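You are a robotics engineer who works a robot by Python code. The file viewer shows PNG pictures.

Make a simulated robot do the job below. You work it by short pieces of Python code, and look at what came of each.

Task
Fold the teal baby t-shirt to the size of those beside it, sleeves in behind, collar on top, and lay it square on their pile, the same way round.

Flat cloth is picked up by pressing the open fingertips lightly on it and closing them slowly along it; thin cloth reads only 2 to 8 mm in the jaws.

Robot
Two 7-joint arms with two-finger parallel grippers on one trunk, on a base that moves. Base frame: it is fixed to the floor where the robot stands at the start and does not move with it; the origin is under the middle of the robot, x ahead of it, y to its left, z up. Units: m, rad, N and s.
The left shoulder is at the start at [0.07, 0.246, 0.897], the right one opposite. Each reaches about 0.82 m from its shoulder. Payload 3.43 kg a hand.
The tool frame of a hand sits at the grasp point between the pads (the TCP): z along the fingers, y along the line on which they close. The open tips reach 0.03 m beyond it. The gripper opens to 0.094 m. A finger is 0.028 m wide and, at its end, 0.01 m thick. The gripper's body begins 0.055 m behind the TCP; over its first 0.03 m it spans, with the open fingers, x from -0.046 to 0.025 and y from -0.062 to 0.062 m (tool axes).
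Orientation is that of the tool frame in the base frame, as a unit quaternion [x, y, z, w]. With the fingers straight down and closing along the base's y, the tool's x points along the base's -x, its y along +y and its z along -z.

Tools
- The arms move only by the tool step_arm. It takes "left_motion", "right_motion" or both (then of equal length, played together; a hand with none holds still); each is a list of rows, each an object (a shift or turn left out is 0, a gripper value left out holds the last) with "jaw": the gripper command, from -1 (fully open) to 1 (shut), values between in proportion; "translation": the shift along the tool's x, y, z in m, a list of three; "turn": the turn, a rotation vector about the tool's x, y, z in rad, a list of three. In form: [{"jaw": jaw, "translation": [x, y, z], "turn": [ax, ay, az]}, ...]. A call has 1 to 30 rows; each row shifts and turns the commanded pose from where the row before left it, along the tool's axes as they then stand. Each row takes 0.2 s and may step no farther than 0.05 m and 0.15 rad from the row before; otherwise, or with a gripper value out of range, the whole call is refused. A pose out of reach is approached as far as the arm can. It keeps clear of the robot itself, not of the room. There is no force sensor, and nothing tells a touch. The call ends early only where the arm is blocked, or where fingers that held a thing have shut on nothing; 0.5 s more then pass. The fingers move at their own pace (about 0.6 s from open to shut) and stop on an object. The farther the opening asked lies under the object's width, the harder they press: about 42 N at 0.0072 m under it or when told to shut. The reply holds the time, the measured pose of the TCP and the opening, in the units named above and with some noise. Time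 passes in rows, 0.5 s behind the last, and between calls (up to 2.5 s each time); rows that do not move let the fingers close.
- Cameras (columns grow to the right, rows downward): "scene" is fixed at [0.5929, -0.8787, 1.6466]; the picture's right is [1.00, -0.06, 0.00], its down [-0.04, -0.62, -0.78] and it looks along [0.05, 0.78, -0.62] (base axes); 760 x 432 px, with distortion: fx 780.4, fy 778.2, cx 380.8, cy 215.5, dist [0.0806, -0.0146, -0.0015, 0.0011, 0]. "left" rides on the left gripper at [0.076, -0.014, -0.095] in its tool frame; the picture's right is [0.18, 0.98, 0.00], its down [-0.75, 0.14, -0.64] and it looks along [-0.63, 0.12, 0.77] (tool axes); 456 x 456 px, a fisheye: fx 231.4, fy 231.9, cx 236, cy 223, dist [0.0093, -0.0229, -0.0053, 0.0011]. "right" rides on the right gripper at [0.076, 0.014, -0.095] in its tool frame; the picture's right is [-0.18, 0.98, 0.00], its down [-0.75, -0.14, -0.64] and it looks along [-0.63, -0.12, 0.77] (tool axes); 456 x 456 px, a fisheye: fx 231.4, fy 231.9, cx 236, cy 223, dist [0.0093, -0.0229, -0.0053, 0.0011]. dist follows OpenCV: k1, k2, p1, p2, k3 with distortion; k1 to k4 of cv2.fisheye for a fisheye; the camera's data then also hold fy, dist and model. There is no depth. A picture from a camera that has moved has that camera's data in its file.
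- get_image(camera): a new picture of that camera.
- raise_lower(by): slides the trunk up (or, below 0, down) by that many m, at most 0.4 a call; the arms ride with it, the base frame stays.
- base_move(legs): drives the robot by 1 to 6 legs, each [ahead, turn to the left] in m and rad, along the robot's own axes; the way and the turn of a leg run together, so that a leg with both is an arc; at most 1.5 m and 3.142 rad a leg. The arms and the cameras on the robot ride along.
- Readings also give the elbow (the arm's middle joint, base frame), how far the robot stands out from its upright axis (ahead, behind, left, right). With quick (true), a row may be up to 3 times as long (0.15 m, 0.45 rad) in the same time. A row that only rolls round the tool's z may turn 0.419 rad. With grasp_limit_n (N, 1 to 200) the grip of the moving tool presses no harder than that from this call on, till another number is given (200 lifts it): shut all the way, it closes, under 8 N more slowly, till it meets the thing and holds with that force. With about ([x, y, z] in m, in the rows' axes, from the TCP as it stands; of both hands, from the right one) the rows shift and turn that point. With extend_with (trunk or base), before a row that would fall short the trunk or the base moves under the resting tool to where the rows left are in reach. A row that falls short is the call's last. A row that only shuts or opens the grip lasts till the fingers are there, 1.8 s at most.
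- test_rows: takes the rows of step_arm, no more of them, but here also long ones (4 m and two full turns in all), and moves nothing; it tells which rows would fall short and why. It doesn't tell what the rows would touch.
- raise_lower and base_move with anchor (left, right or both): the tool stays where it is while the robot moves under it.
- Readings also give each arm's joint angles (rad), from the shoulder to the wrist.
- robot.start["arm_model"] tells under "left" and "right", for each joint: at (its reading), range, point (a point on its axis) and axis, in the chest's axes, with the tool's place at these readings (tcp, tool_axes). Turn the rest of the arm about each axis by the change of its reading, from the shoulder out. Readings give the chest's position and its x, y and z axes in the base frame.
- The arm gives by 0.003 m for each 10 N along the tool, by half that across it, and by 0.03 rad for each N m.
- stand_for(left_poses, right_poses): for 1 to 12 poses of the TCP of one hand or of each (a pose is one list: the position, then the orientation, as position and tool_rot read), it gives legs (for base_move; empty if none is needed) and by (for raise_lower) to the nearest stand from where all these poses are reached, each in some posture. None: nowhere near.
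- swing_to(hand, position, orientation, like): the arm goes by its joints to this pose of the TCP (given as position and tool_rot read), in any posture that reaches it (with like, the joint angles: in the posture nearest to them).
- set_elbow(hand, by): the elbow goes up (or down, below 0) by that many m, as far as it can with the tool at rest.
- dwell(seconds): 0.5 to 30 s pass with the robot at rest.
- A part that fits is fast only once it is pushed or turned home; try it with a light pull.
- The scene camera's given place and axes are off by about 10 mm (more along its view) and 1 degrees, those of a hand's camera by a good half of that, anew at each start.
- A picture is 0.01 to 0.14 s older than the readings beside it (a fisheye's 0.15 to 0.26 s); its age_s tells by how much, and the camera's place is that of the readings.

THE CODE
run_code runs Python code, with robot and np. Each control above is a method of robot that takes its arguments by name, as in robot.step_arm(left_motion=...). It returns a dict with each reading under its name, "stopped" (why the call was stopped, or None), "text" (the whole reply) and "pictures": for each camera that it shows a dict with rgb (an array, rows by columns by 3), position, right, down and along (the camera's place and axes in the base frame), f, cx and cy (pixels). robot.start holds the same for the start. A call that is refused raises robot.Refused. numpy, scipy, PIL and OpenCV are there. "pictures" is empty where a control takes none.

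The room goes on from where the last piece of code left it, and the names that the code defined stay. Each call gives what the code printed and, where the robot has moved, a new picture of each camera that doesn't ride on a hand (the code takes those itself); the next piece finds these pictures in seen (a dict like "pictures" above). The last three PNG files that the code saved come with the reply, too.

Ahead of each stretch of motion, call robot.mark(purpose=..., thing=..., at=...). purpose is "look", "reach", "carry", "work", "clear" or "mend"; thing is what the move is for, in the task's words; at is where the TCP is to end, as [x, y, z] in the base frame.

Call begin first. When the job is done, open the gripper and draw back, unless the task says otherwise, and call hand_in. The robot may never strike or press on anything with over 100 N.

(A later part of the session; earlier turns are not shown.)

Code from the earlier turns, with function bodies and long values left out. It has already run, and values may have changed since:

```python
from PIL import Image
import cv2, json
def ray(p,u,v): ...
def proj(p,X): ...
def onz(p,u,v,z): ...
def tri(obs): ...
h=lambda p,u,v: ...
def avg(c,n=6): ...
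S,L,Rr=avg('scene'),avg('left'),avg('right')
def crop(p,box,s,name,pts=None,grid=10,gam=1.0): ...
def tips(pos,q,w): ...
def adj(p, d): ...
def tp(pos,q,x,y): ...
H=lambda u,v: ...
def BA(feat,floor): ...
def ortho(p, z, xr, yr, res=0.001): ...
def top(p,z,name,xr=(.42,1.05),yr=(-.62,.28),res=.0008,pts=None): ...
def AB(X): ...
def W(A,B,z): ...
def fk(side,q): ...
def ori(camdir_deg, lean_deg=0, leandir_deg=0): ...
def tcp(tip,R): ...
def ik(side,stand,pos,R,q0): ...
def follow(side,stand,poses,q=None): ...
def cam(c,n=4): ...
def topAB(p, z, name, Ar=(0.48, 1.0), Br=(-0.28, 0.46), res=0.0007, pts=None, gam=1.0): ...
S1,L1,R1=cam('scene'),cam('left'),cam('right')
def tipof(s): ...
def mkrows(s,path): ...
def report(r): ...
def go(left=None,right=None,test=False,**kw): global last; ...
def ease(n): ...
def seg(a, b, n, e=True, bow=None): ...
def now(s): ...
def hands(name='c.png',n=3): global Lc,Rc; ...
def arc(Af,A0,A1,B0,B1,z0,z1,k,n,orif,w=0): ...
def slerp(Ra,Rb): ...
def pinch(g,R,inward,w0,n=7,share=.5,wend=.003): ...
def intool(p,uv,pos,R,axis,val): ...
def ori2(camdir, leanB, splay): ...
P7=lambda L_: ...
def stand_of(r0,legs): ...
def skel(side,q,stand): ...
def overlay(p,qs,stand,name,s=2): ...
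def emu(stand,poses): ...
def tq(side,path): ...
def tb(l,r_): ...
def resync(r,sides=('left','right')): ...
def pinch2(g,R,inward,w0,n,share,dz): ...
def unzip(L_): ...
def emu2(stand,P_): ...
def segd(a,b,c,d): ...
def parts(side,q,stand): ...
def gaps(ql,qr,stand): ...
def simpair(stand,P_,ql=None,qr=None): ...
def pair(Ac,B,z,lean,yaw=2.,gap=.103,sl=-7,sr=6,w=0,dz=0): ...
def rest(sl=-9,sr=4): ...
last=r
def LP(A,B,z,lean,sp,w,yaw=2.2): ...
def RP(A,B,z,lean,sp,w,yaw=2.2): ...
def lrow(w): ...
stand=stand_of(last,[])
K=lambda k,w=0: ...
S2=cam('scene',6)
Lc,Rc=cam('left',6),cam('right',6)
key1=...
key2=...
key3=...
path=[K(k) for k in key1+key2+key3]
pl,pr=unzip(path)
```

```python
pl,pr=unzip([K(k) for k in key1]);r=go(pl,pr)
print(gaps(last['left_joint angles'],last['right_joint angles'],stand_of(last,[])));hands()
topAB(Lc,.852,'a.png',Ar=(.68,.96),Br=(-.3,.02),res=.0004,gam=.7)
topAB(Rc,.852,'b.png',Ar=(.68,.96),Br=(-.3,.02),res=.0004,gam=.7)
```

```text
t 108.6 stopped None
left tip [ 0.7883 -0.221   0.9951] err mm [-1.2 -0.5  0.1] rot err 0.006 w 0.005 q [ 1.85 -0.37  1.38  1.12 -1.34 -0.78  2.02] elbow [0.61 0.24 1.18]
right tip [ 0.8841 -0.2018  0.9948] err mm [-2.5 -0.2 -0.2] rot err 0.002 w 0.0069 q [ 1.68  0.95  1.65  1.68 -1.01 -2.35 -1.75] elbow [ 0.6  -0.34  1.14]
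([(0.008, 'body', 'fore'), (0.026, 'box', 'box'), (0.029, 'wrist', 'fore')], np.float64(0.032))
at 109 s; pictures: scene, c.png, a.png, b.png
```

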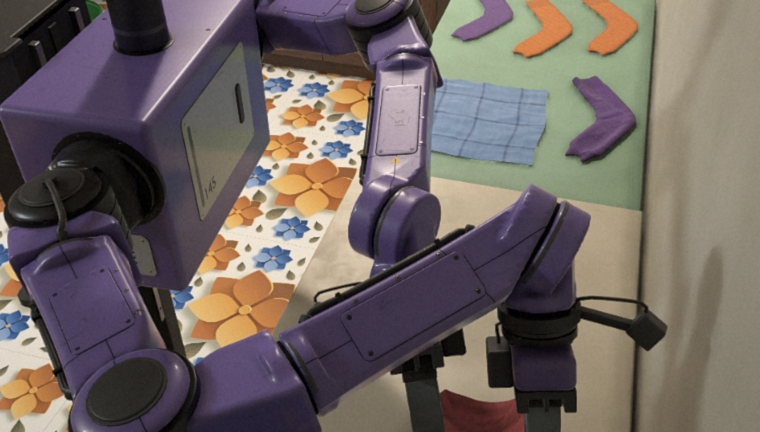

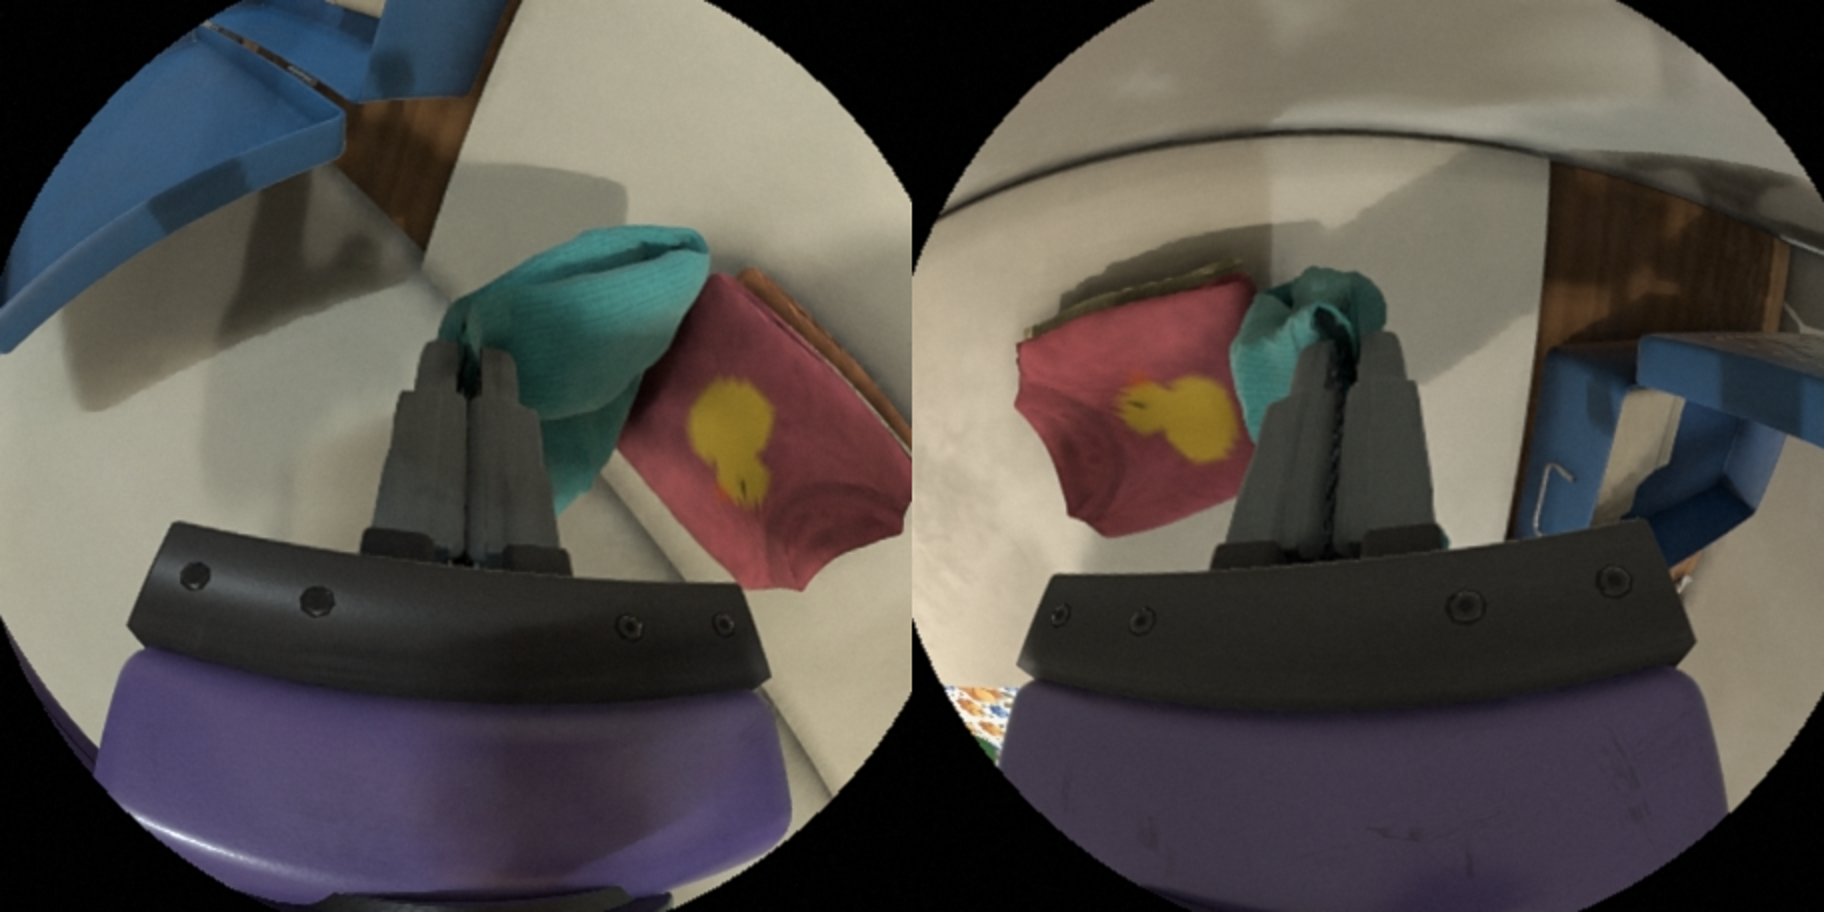

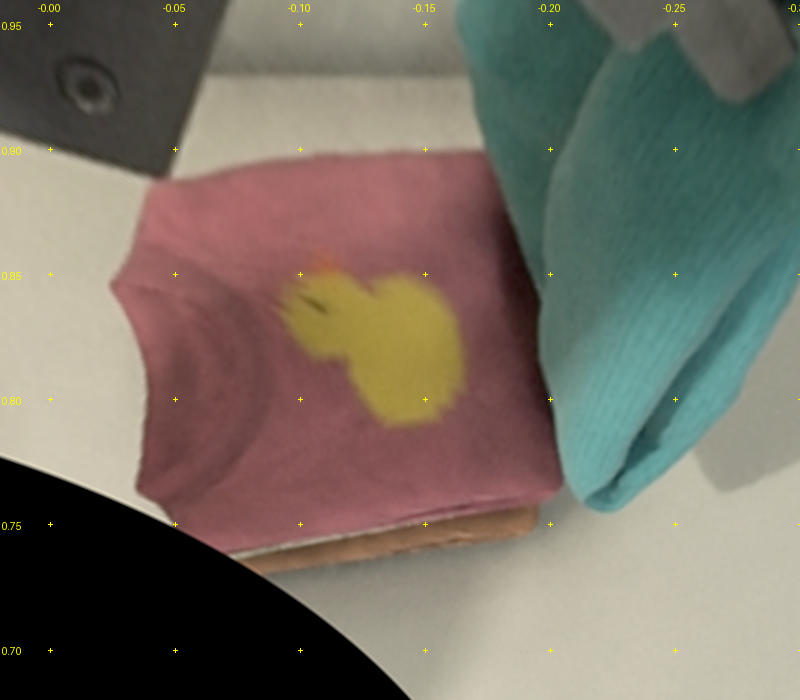

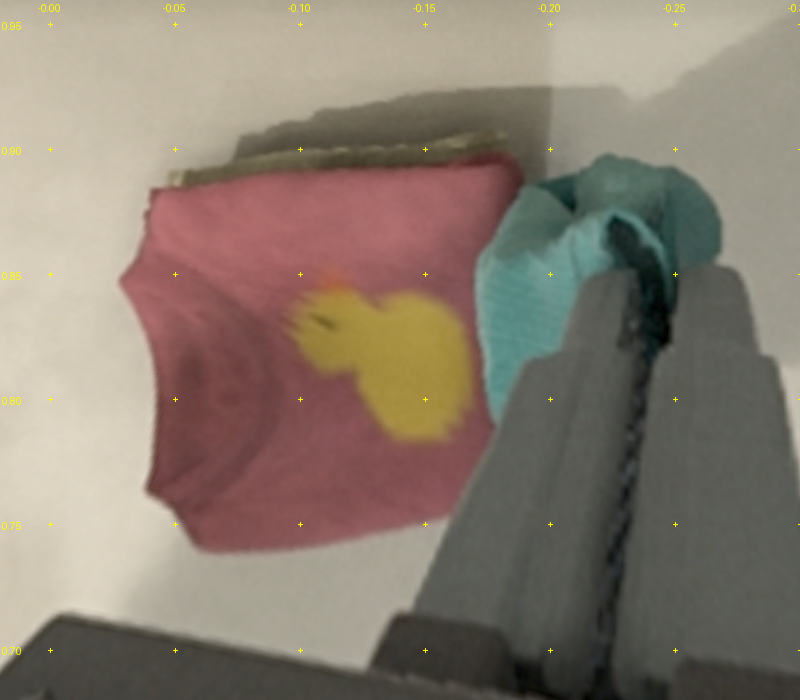

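```python
key2=[(.837,-.205,.989,45,21,11,.099,-13,-6),(.835,-.193,.983,45,21.5,11,.099,-13,-5),(.832,-.177,.975,45,23,11,.099,-12.5,-4),(.829,-.159,.965,46,25,11,.099,-12,-3),(.826,-.141,.953,46,27,11,.099,-11.5,-2),(.823,-.124,.940,47,29,10.7,.099,-11,-1),(.820,-.108,.926,47,31,10.5,.099,-10.5,0)]
simpair(stand,[K(k) for k in key2+key3][::2])
pl,pr=unzip([K(k) for k in key2]);r=go(pl,pr,test=True)
if 'every row' in r['text']:
    r=go(pl,pr)
    print(gaps(last['left_joint angles'],last['right_joint angles'],stand_of(last,[])));hands()
    topAB(Lc,.86,'a.png',Ar=(.68,.96),Br=(-.3,.02),res=.0004,gam=.7)
    topAB(Rc,.86,'b.png',Ar=(.68,.96),Br=(-.3,.02),res=.0004,gam=.7)
```

```text
[ 0.79 -0.21  0.99] 0.000 0.000 ([(0.029, 'box', 'box'), (0.033, 'body', 'fore'), (0.035, 'body', 'box')], np.float64(0.029)) [-0.32  1.15] [0.88 1.67]
[ 0.78 -0.19  0.98] 0.000 0.000 ([(0.029, 'box', 'box'), (0.038, 'body', 'box'), (0.038, 'box', 'body')], np.float64(0.03)) [-0.21  1.31] [0.75 1.66]
[ 0.78 -0.15  0.95] 0.000 0.000 ([(0.028, 'box', 'box'), (0.039, 'wrist', 'wrist'), (0.04, 'box', 'body')], np.float64(0.033)) [-0.06  1.48] [0.58 1.63]
[ 0.77 -0.12  0.93] 0.000 0.000 ([(0.027, 'box', 'box'), (0.038, 'wrist', 'wrist'), (0.04, 'wrist', 'fore')], np.float64(0.035)) [0.07 1.61] [0.39 1.57]
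[ 0.77 -0.09  0.9 ] 0.000 0.000 ([(0.024, 'box', 'box'), (0.031, 'wrist', 'wrist'), (0.032, 'wrist', 'fore')], np.float64(0.039)) [0.18 1.7 ] [0.21 1.49]
[ 0.76 -0.07  0.88] 0.000 0.000 ([(0.024, 'box', 'box'), (0.03, 'wrist', 'fore'), (0.032, 'wrist', 'wrist')], np.float64(0.04)) [0.25 1.75] [0.12 1.4 ]
max step 0.022892410155523162 0.040450936887451265 [7, 7]
every row is in reach
t 110.7 stopped None
left tip [ 0.7695 -0.1177  0.9263] err mm [-1.8 -0.6  0.3] rot err 0.004 w 0.005 q [ 1.83 -0.    1.22  1.62 -1.7  -0.54  2.24] elbow [0.64 0.34 1.18]
right tip [ 0.866  -0.0999  0.9255] err mm [-2.6 -1.  -0.5] rot err 0.004 w 0.0069 q [ 1.68  0.6   1.43  1.59 -0.91 -2.44 -1.38] elbow [ 0.65 -0.26  1.14]
([(0.025, 'box', 'box'), (0.027, 'body', 'fore'), (0.036, 'wrist', 'wrist')], np.float64(0.038))
at 111 s; pictures: scene, c.png, a.png, b.png
```

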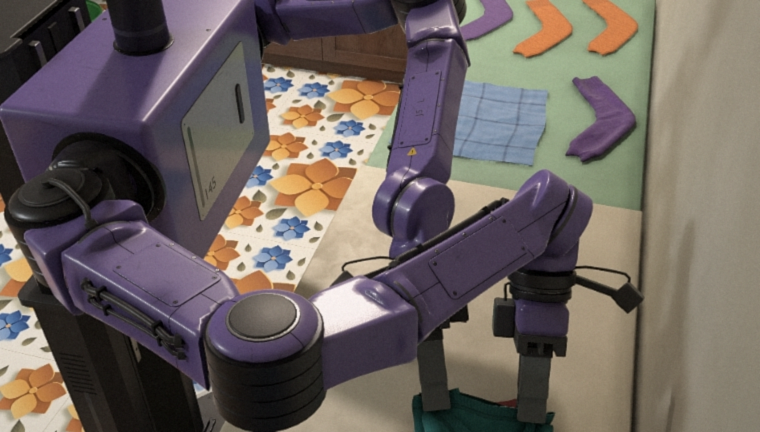

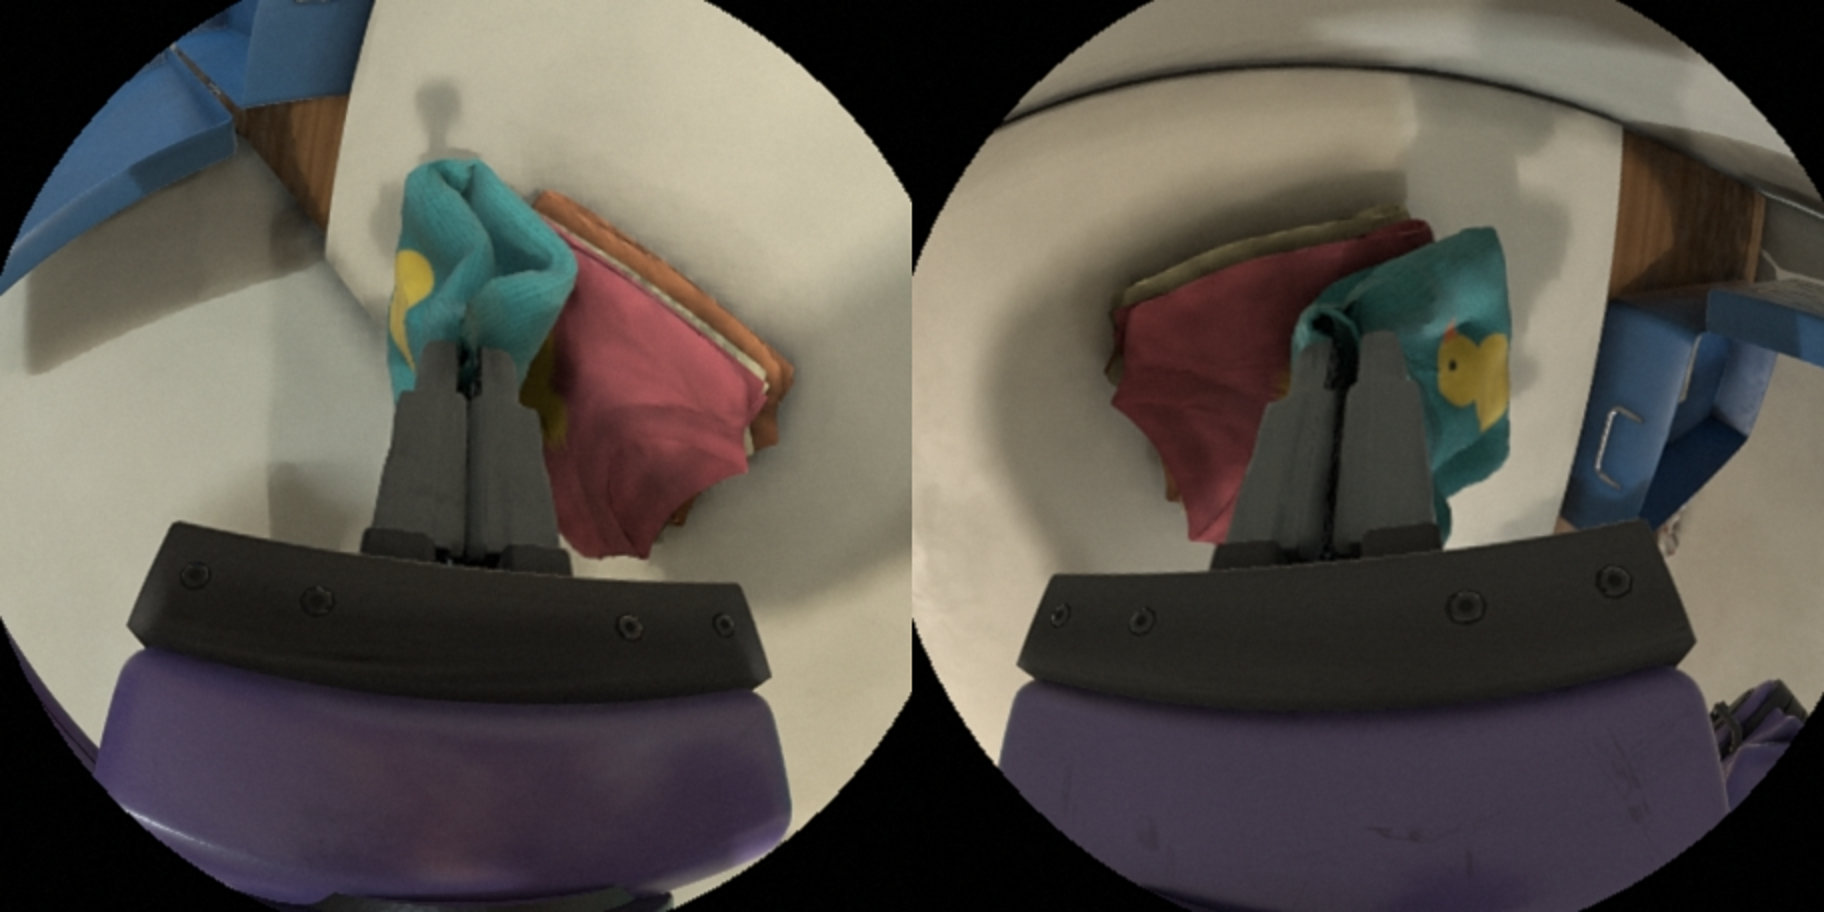

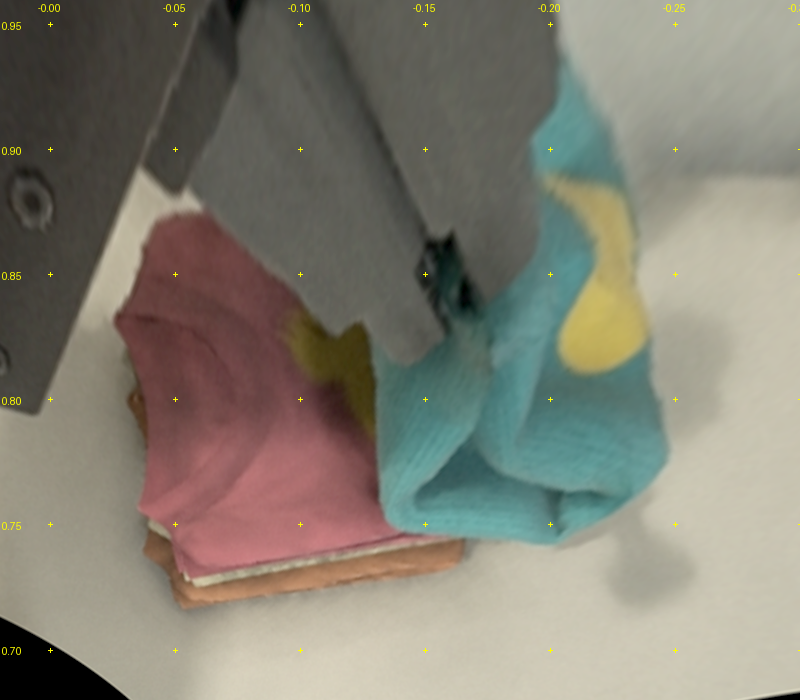

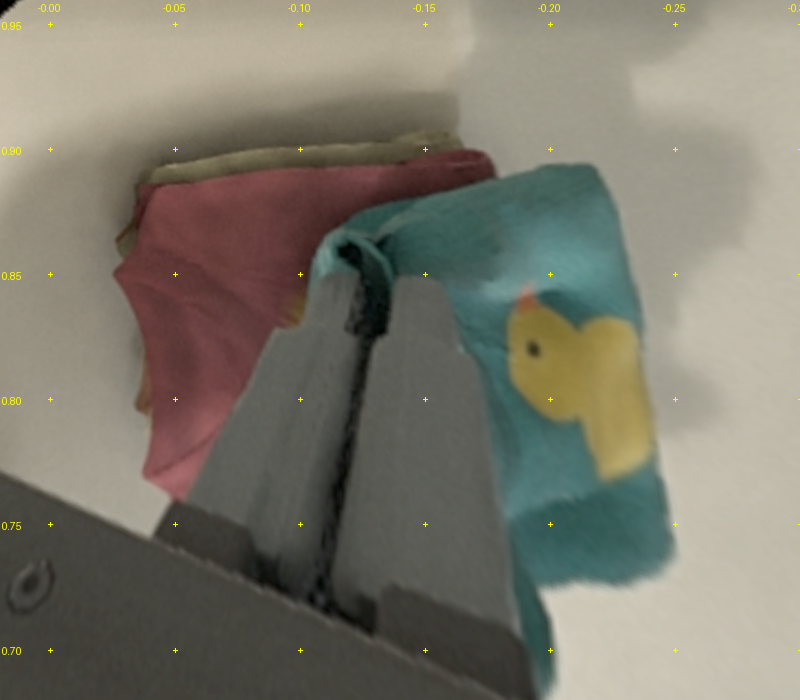

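```python
key3=[(.8195,-.094,.913,47,34,10.2,.0995,-10,.5),(.819,-.081,.901,47,37,10,.100,-9.5,1.5),(.818,-.070,.890,47,39,9.8,.100,-9,2.2),(.817,-.062,.882,47,41,9.6,.1005,-8.5,2.7),(.8165,-.057,.877,47,42,9.5,.1005,-8.5,3)]
pl,pr=unzip([K(k) for k in key3]);r=go(pl,pr,test=True)
if 'every row' in r['text']:
    r=go(pl,pr)
    print(gaps(last['left_joint angles'],last['right_joint angles'],stand_of(last,[])));hands()
    topAB(Lc,.865,'a.png',Ar=(.68,.96),Br=(-.3,.02),res=.0004,gam=.7)
    topAB(Rc,.865,'b.png',Ar=(.68,.96),Br=(-.3,.02),res=.0004,gam=.7)
    print(AB(Lc['position']),AB(Rc['position']))
```

```text
max step 0.02052589825334179 0.05593792350488026 [5, 5]
every row is in reach
t 112.2 stopped None
left tip [ 0.7663 -0.0658  0.8774] err mm [-0.6 -0.5  0.4] rot err 0.006 w 0.005 q [ 1.76  0.14  1.14  1.73 -1.82 -0.43  2.17] elbow [0.64 0.39 1.16]
right tip [ 0.8642 -0.0498  0.8769] err mm [-1.8 -1.1 -0.1] rot err 0.007 w 0.0069 q [ 1.67  0.28  1.2   1.35 -0.84 -2.43 -1.26] elbow [ 0.68 -0.17  1.14]
([(0.022, 'wrist', 'fore'), (0.024, 'box', 'box'), (0.031, 'wrist', 'wrist')], np.float64(0.034))
[ 0.662  -0.0092  0.9593] [0.9282 0.0225 0.9756]
at 113 s; pictures: scene, c.png, a.png, b.png
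```

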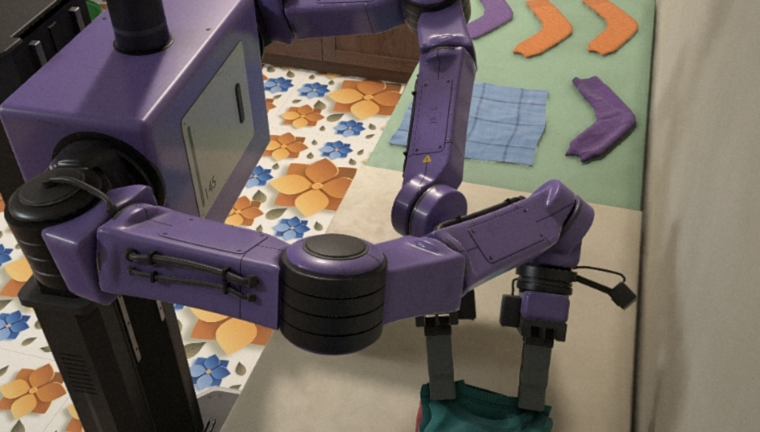

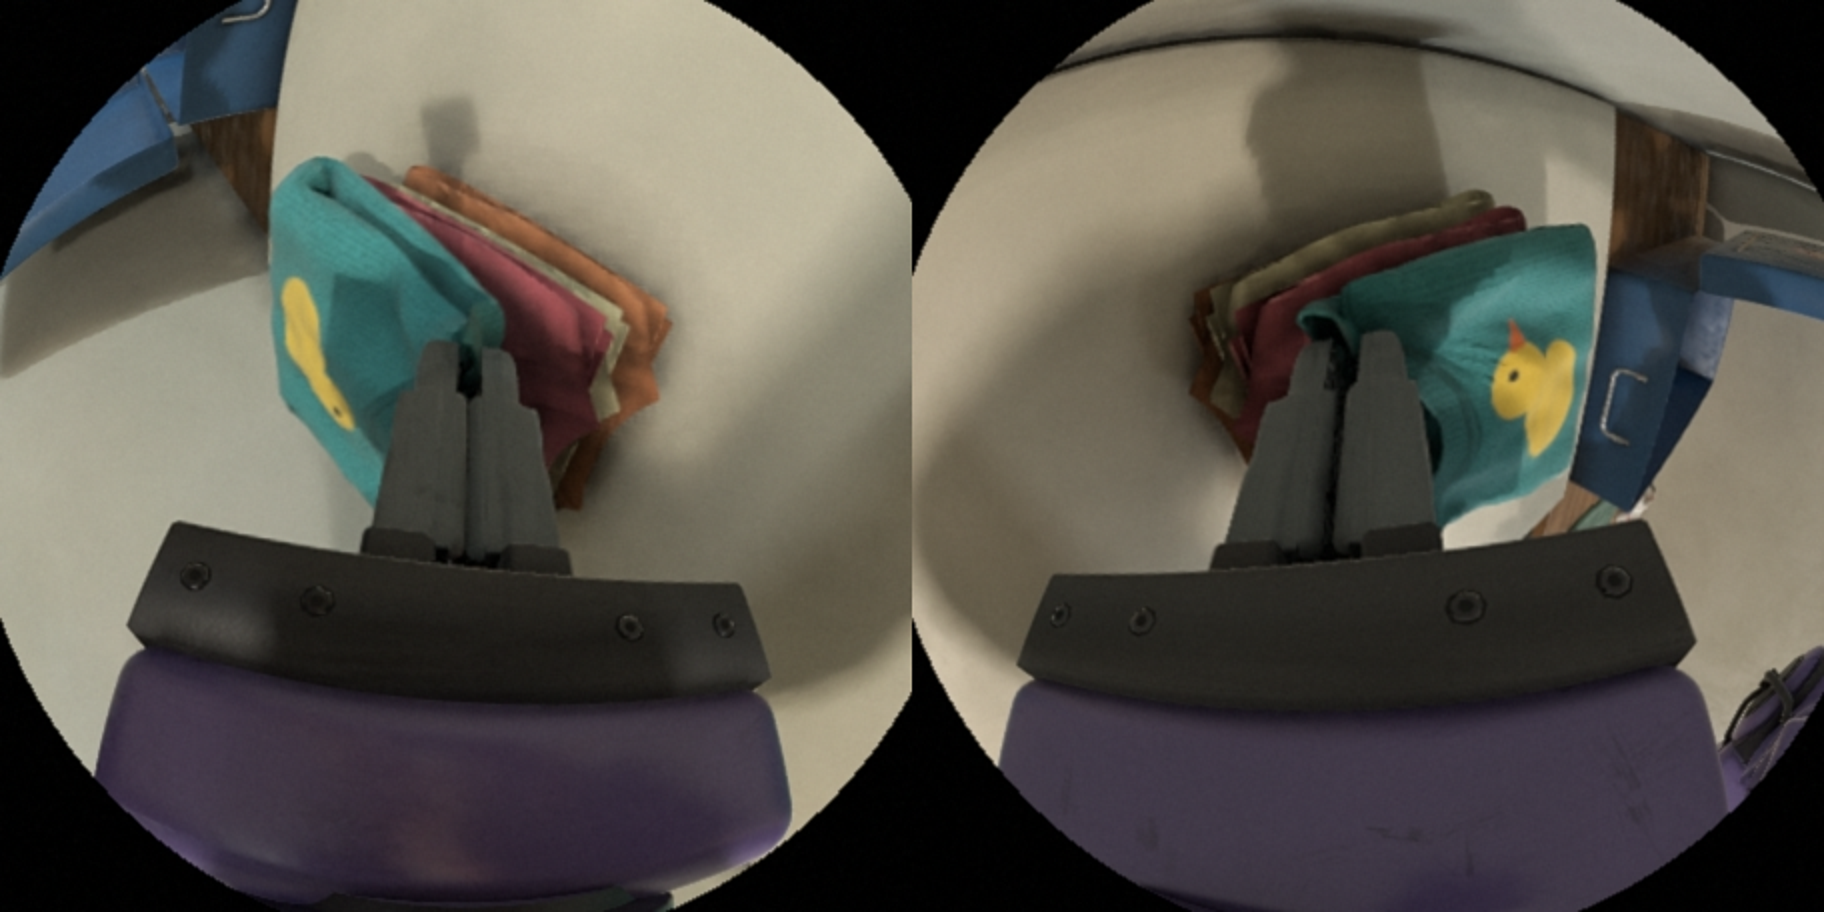

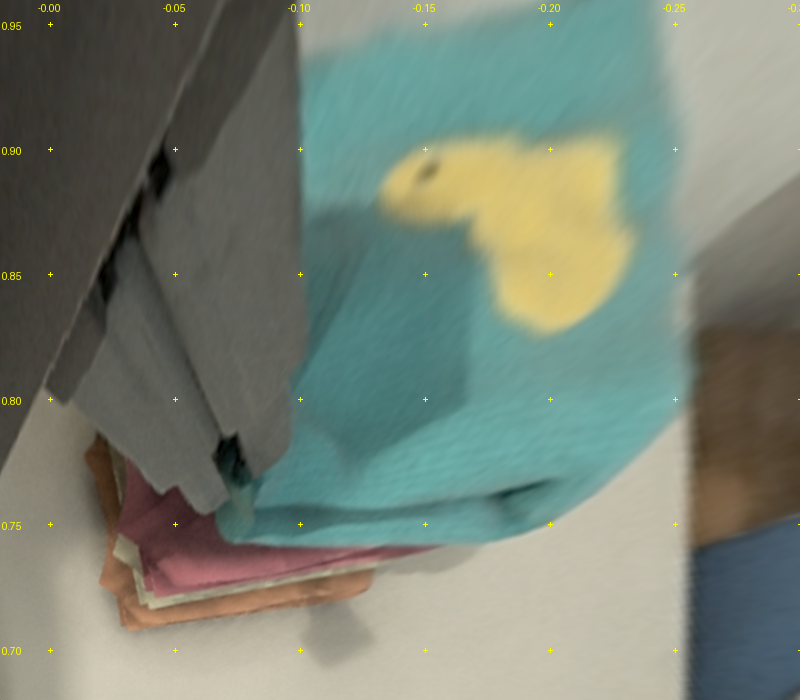

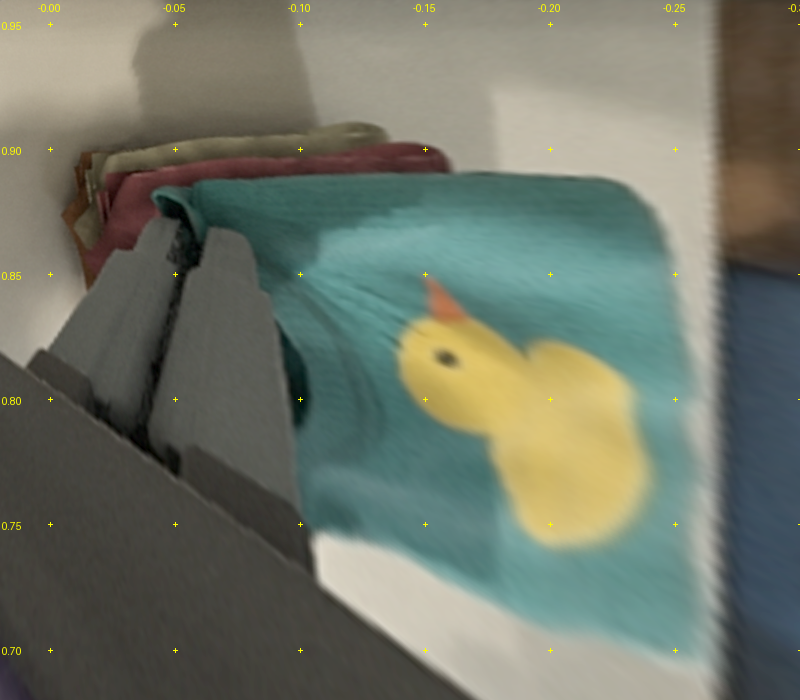

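```python
for n,o in {'eye':[(Lc,*H(337,411)),(Rc,*H(1513-912,376))],'tail':[(Lc,*H(293,279)),(Rc,*H(1535-912,456))],'red near collar corner':[(Lc,*H(606,315)),(R1,*H(1268-912,275))]}.items():
    X,e=tri(o);print(n,AB(X),e)
pile=[W(.762,-.203,.85),W(.897,-.182,.85),W(.884,-.035,.848),W(.735,-.049,.848),W(.764,-.034,.849),W(.847,-.022,.849)]
crop(Lc,(110,60,350,290),4,'a.png',pile,20,.7);crop(Rc,(130,80,370,290),4,'b.png',pile,20,.7)
ims=[topAB(p,.88,None,Ar=(.68,.96),Br=(-.27,.0),res=.0004,gam=.7) for p in(Lc,Rc)]
Image.fromarray(np.hstack([np.array(i) for i in ims])).save('c.png')
```

```text
eye [ 0.8398 -0.1199  0.887 ] [0.0012, 0.0012]
tail [ 0.7827 -0.1508  0.8913] [0.0026, 0.0026]
red near collar corner [ 0.7384 -0.0508  0.8376] [0.0015, 0.0015]
at 113 s; pictures: a.png, b.png, c.png
```

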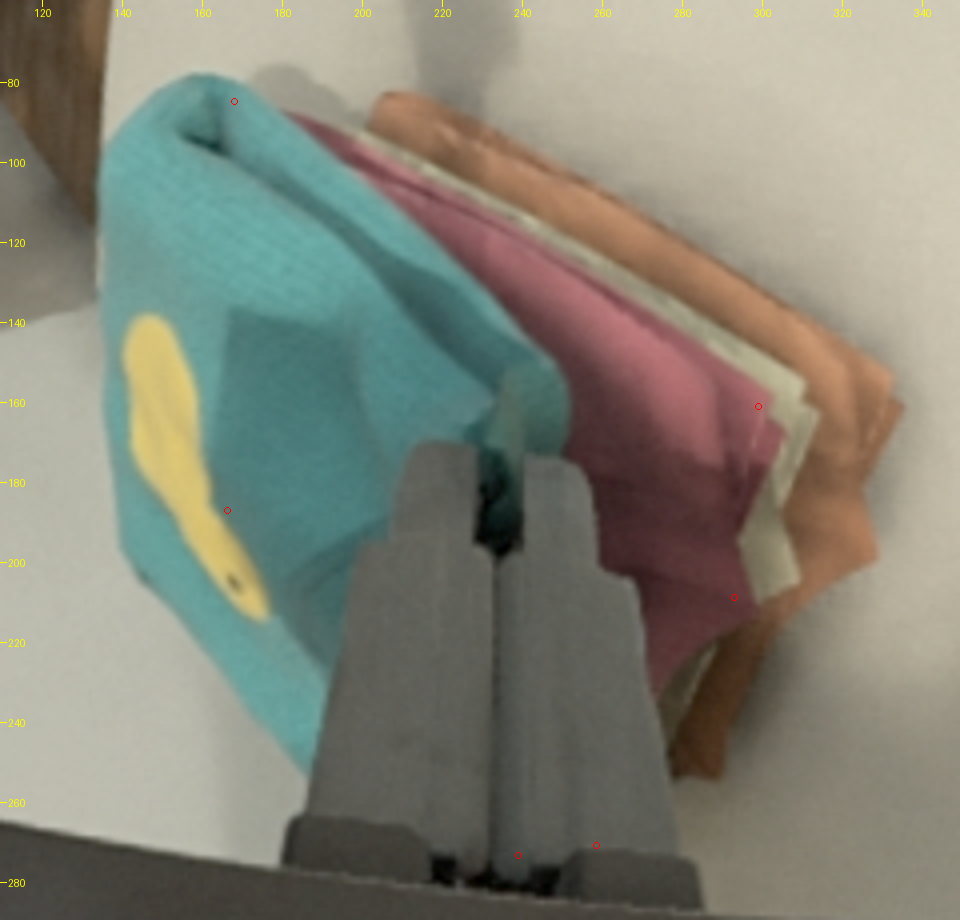

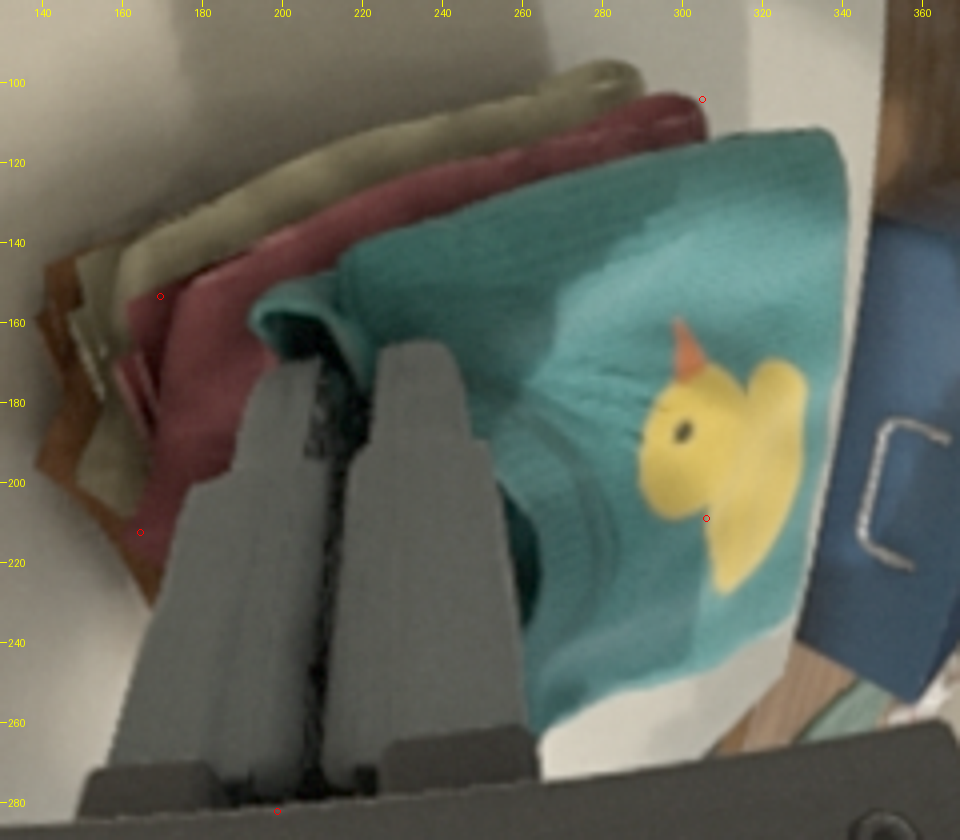

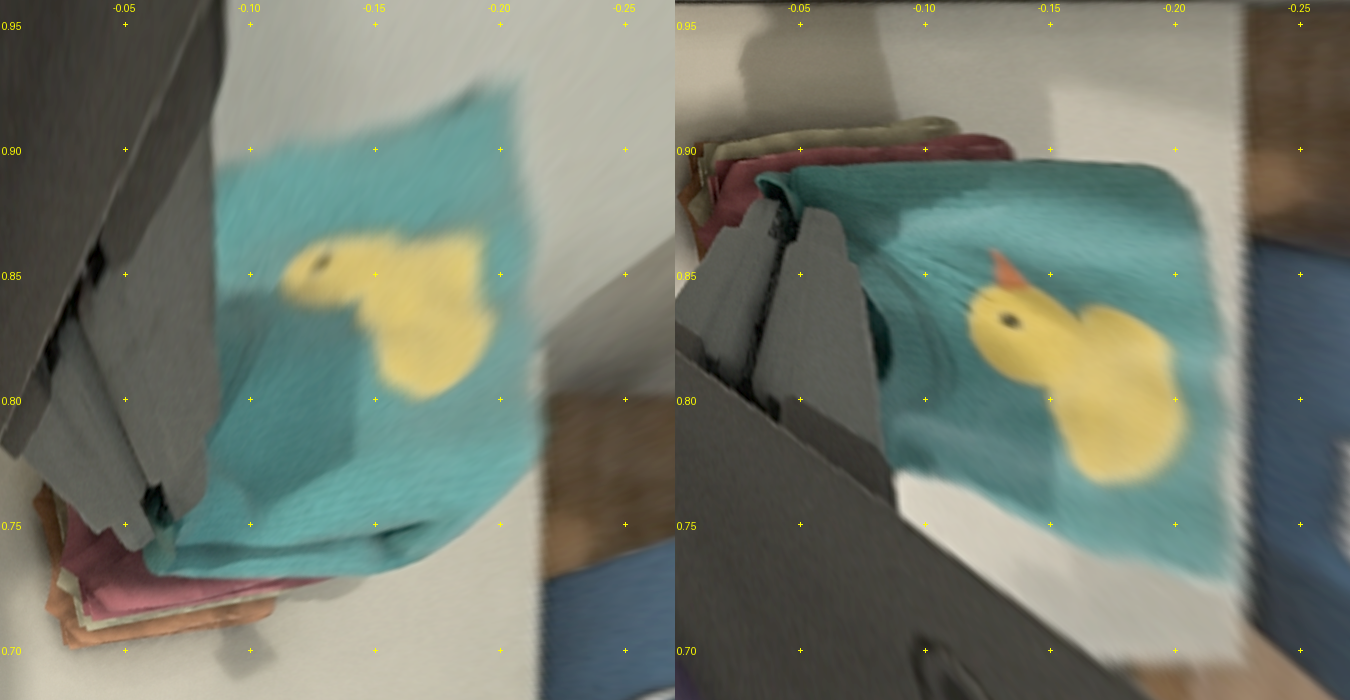

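```python
rel=[((.8162,-.0545,.873,47,43,9.3,.101,-8.5,3),0),((.816,-.053,.8715,47,44,9.2,.101,-8.5,3),0),((.816,-.052,.872,47,44,9.2,.101,-8.5,3),.015),((.8156,-.049,.873,47,44,9.2,.101,-8.5,3),.024),
((.8145,-.042,.874,47,44,9.2,.101,-8.5,3),.028),((.8127,-.031,.8755,47,44,9.2,.101,-8.5,3),.028),((.8105,-.018,.878,47,43,9.2,.102,-8.5,3),.028),((.808,-.004,.884,46,41,9,.104,-8.5,3),.028),
((.804,.010,.897,44,38,8,.109,-8.5,3),.034),((.798,.022,.915,41,34,7,.117,-8.5,3),.046),((.792,.030,.935,38,30,6,.126,-8.5,3),.06),((.787,.034,.952,35,27,5,.133,-8.5,3),.076),((.785,.035,.96,34,26,5,.136,-8.5,3),.094)]
path=[K(k,w) for k,w in rel];simpair(stand,path[::3])
pl,pr=unzip(path);r=go(pl,pr,test=True)
if 'every row' in r['text']:
    robot.mark(purpose='clear',thing='folded teal baby t-shirt on the pile',at=tcp(pr[-1][0],pr[-1][1]).tolist())
    r=go(pl,pr)
    print(gaps(last['left_joint angles'],last['right_joint angles'],stand_of(last,[])));hands(n=5);S2=cam('scene',5)
    ims=[topAB(p,.872,None,Ar=(.68,.96),Br=(-.27,.02),res=.0004,gam=.7) for p in(Lc,Rc)]
    Image.fromarray(np.hstack([np.array(i) for i in ims])).save('a.png')
    crop(S2,(390,350,580,432),6,'b.png',gam=.6)
```

```text
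[ 0.77 -0.06  0.87] 0.000 0.000 ([(0.021, 'wrist', 'fore'), (0.025, 'box', 'box'), (0.032, 'wrist', 'wrist')], np.float64(0.033)) [0.23 1.73] [0.08 1.32]
[ 0.77 -0.06  0.87] 0.000 0.000 ([(0.019, 'wrist', 'fore'), (0.025, 'box', 'box'), (0.031, 'wrist', 'wrist')], np.float64(0.034)) [0.26 1.75] [0.06 1.29]
[ 0.76 -0.03  0.88] 0.000 0.000 ([(0.022, 'wrist', 'fore'), (0.026, 'box', 'box'), (0.033, 'wrist', 'wrist')], np.float64(0.038)) [0.37 1.85] [0.01 1.24]
[0.74 0.01 0.92] 0.000 0.000 ([(0.04, 'wrist', 'fore'), (0.041, 'box', 'box'), (0.049, 'wrist', 'wrist')], np.float64(0.037)) [0.47 1.98] [0.01 1.2 ]
[0.72 0.03 0.96] 0.000 0.000 ([(0.054, 'wrist', 'fore'), (0.06, 'box', 'box'), (0.069, 'body', 'fore')], np.float64(0.037)) [0.45 2.03] [0.06 1.23]
max step 0.024474804720598133 0.07196090885565272 [13, 13]
every row is in reach
t 118.6 stopped None
left tip [0.7159 0.0292 0.9603] err mm [-1.4  0.1  0.3] rot err 0.003 w 0.0941 q [ 2.11  0.4   1.16  2.04 -1.18 -0.71  1.82] elbow [0.59 0.46 1.25]
right tip [0.8519 0.0402 0.9599] err mm [-0.9 -0.7 -0.1] rot err 0.005 w 0.0937 q [ 1.81  0.18  1.34  1.23 -0.56 -2.42 -1.23] elbow [ 0.67 -0.14  1.18]
([(0.056, 'body', 'fore'), (0.061, 'box', 'box'), (0.062, 'wrist', 'fore')], np.float64(0.037))
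at 119 s; pictures: scene, c.png, a.png, b.png
```

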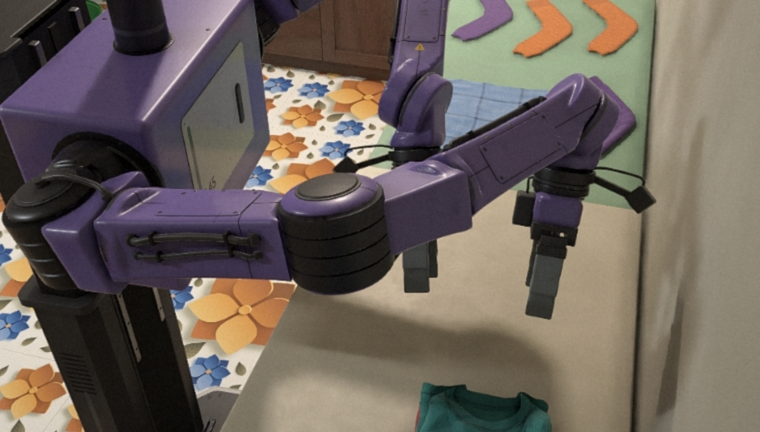

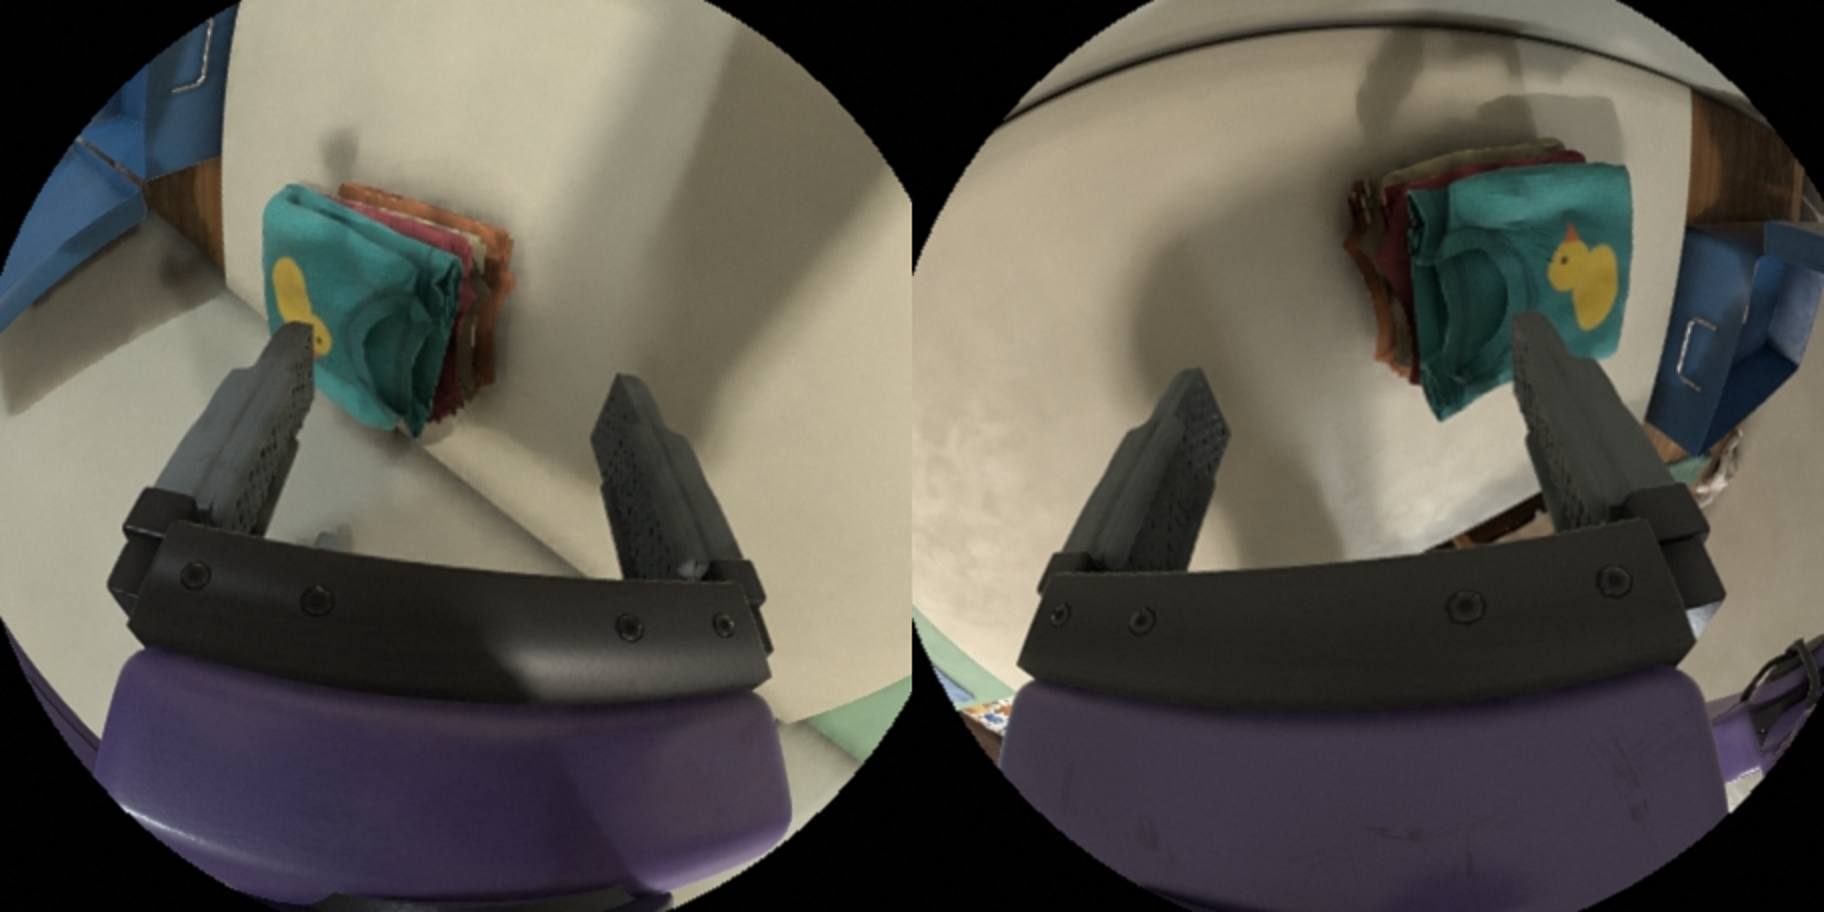

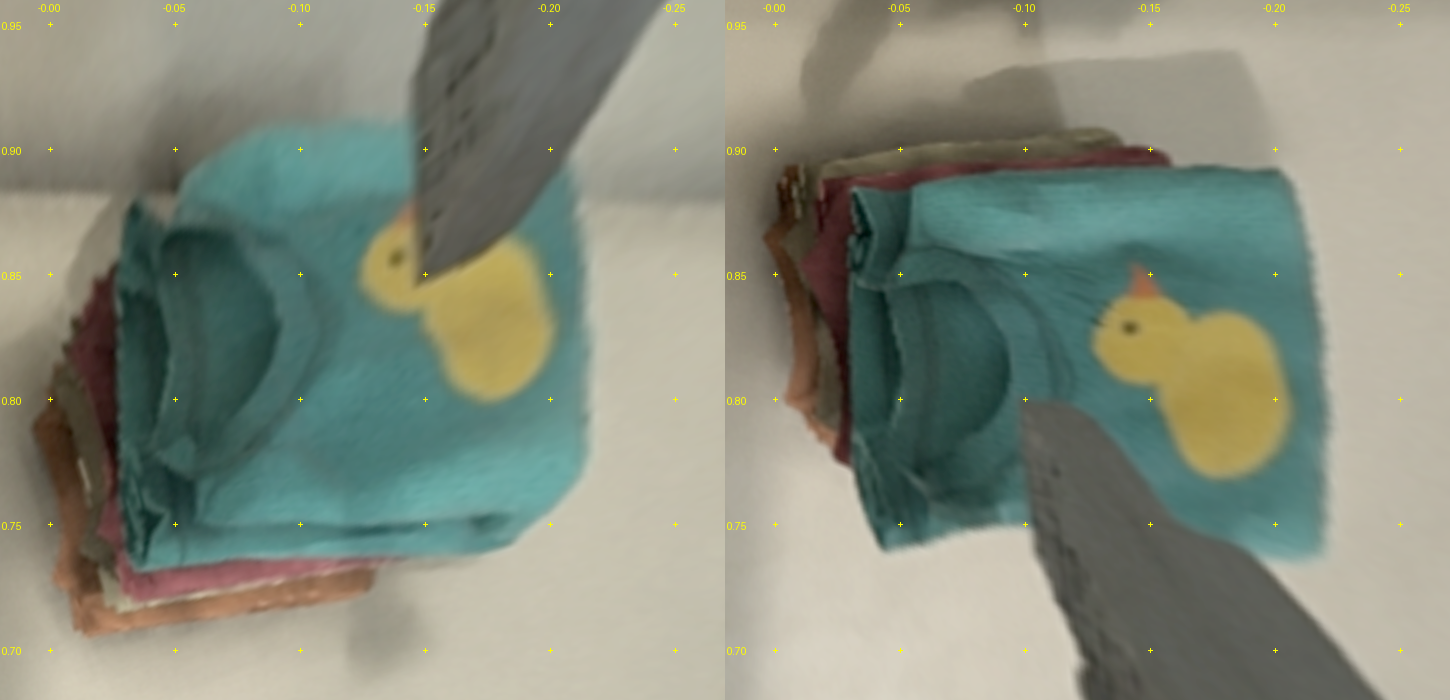

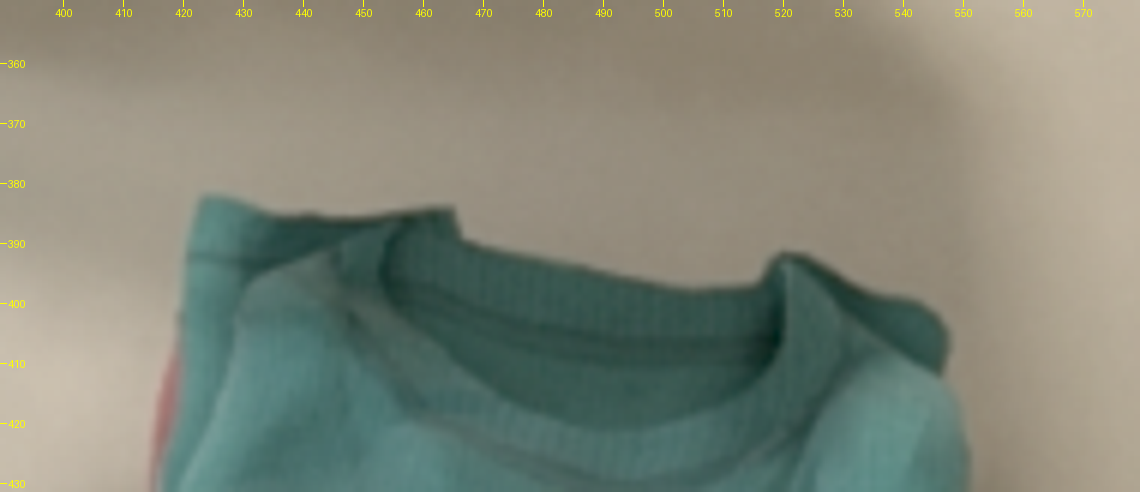

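```python
res_={}
for n,o in {'hem near':[(Lc,*H(456,258)),(Rc,*H(1442-912,418)),(S2,423,382)],'hem far':[(Lc,*H(415,437)),(Rc,*H(1412-912,193)),(S2,546,402)],
 'eye':[(Lc,*H(320,341)),(Rc,*H(1564-912,260))],'collar far':[(Lc,*H(409,408)),(Rc,*H(1432-912,262)),(S2,521,392)],
 'fold near':[(Lc,*H(283,190)),(Rc,*H(1613-912,355))],'tail':[(Lc,*H(285,257)),(Rc,*H(1588-912,330))]}.items():
    X,e=tri(o);res_[n]=X;print(n,AB(X),e)
print('fold far',[AB(onz(Rc,*H(1626-912,167),z)) for z in(.865,.875,.885)])
print('fold near',[AB(onz(Lc,*H(288,184),z)) for z in(.855,.865,.875)])
pile2=[W(.762,-.203,.85),W(.897,-.182,.85),W(.884,-.035,.842),W(.738,-.050,.838),W(.764,-.034,.849),W(.847,-.022,.849)]
crop(Lc,(115,75,275,235),6,'a.png',pile2,20,.7);crop(Rc,(205,55,375,225),6,'b.png',pile2,20,.65)
# anything else moved? compare the green table with the first picture
d=np.abs(cv2.GaussianBlur(S2['rgb'],(0,0),1).astype(int)-cv2.GaussianBlur(S['rgb'],(0,0),1).astype(int)).max(2)
print('socks region diff',np.percentile(d[0:60,450:640],99))
```

```text
hem near [ 0.7374 -0.0433  0.8671] [0.0034, 0.0039, 0.0013]
hem far [ 0.8823 -0.0337  0.8704] [0.001, 0.0013, 0.0011]
eye [ 0.8374 -0.1212  0.8884] [0.0018, 0.0018]
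collar far [ 0.8493 -0.037   0.8801] [0.0033, 0.0006, 0.0036]
fold near [ 0.7478 -0.1917  0.879 ] [0.0076, 0.0076]
tail [ 0.7823 -0.1545  0.8907] [0.0014, 0.0014]
fold far [array([ 0.8901, -0.2129,  0.865 ]), array([ 0.8918, -0.1988,  0.875 ]), array([ 0.8934, -0.1847,  0.885 ])]
fold near [array([ 0.7532, -0.2063,  0.855 ]), array([ 0.7465, -0.1924,  0.865 ]), array([ 0.7397, -0.1785,  0.875 ])]
socks region diff 2.0
at 119 s; pictures: a.png, b.png
```

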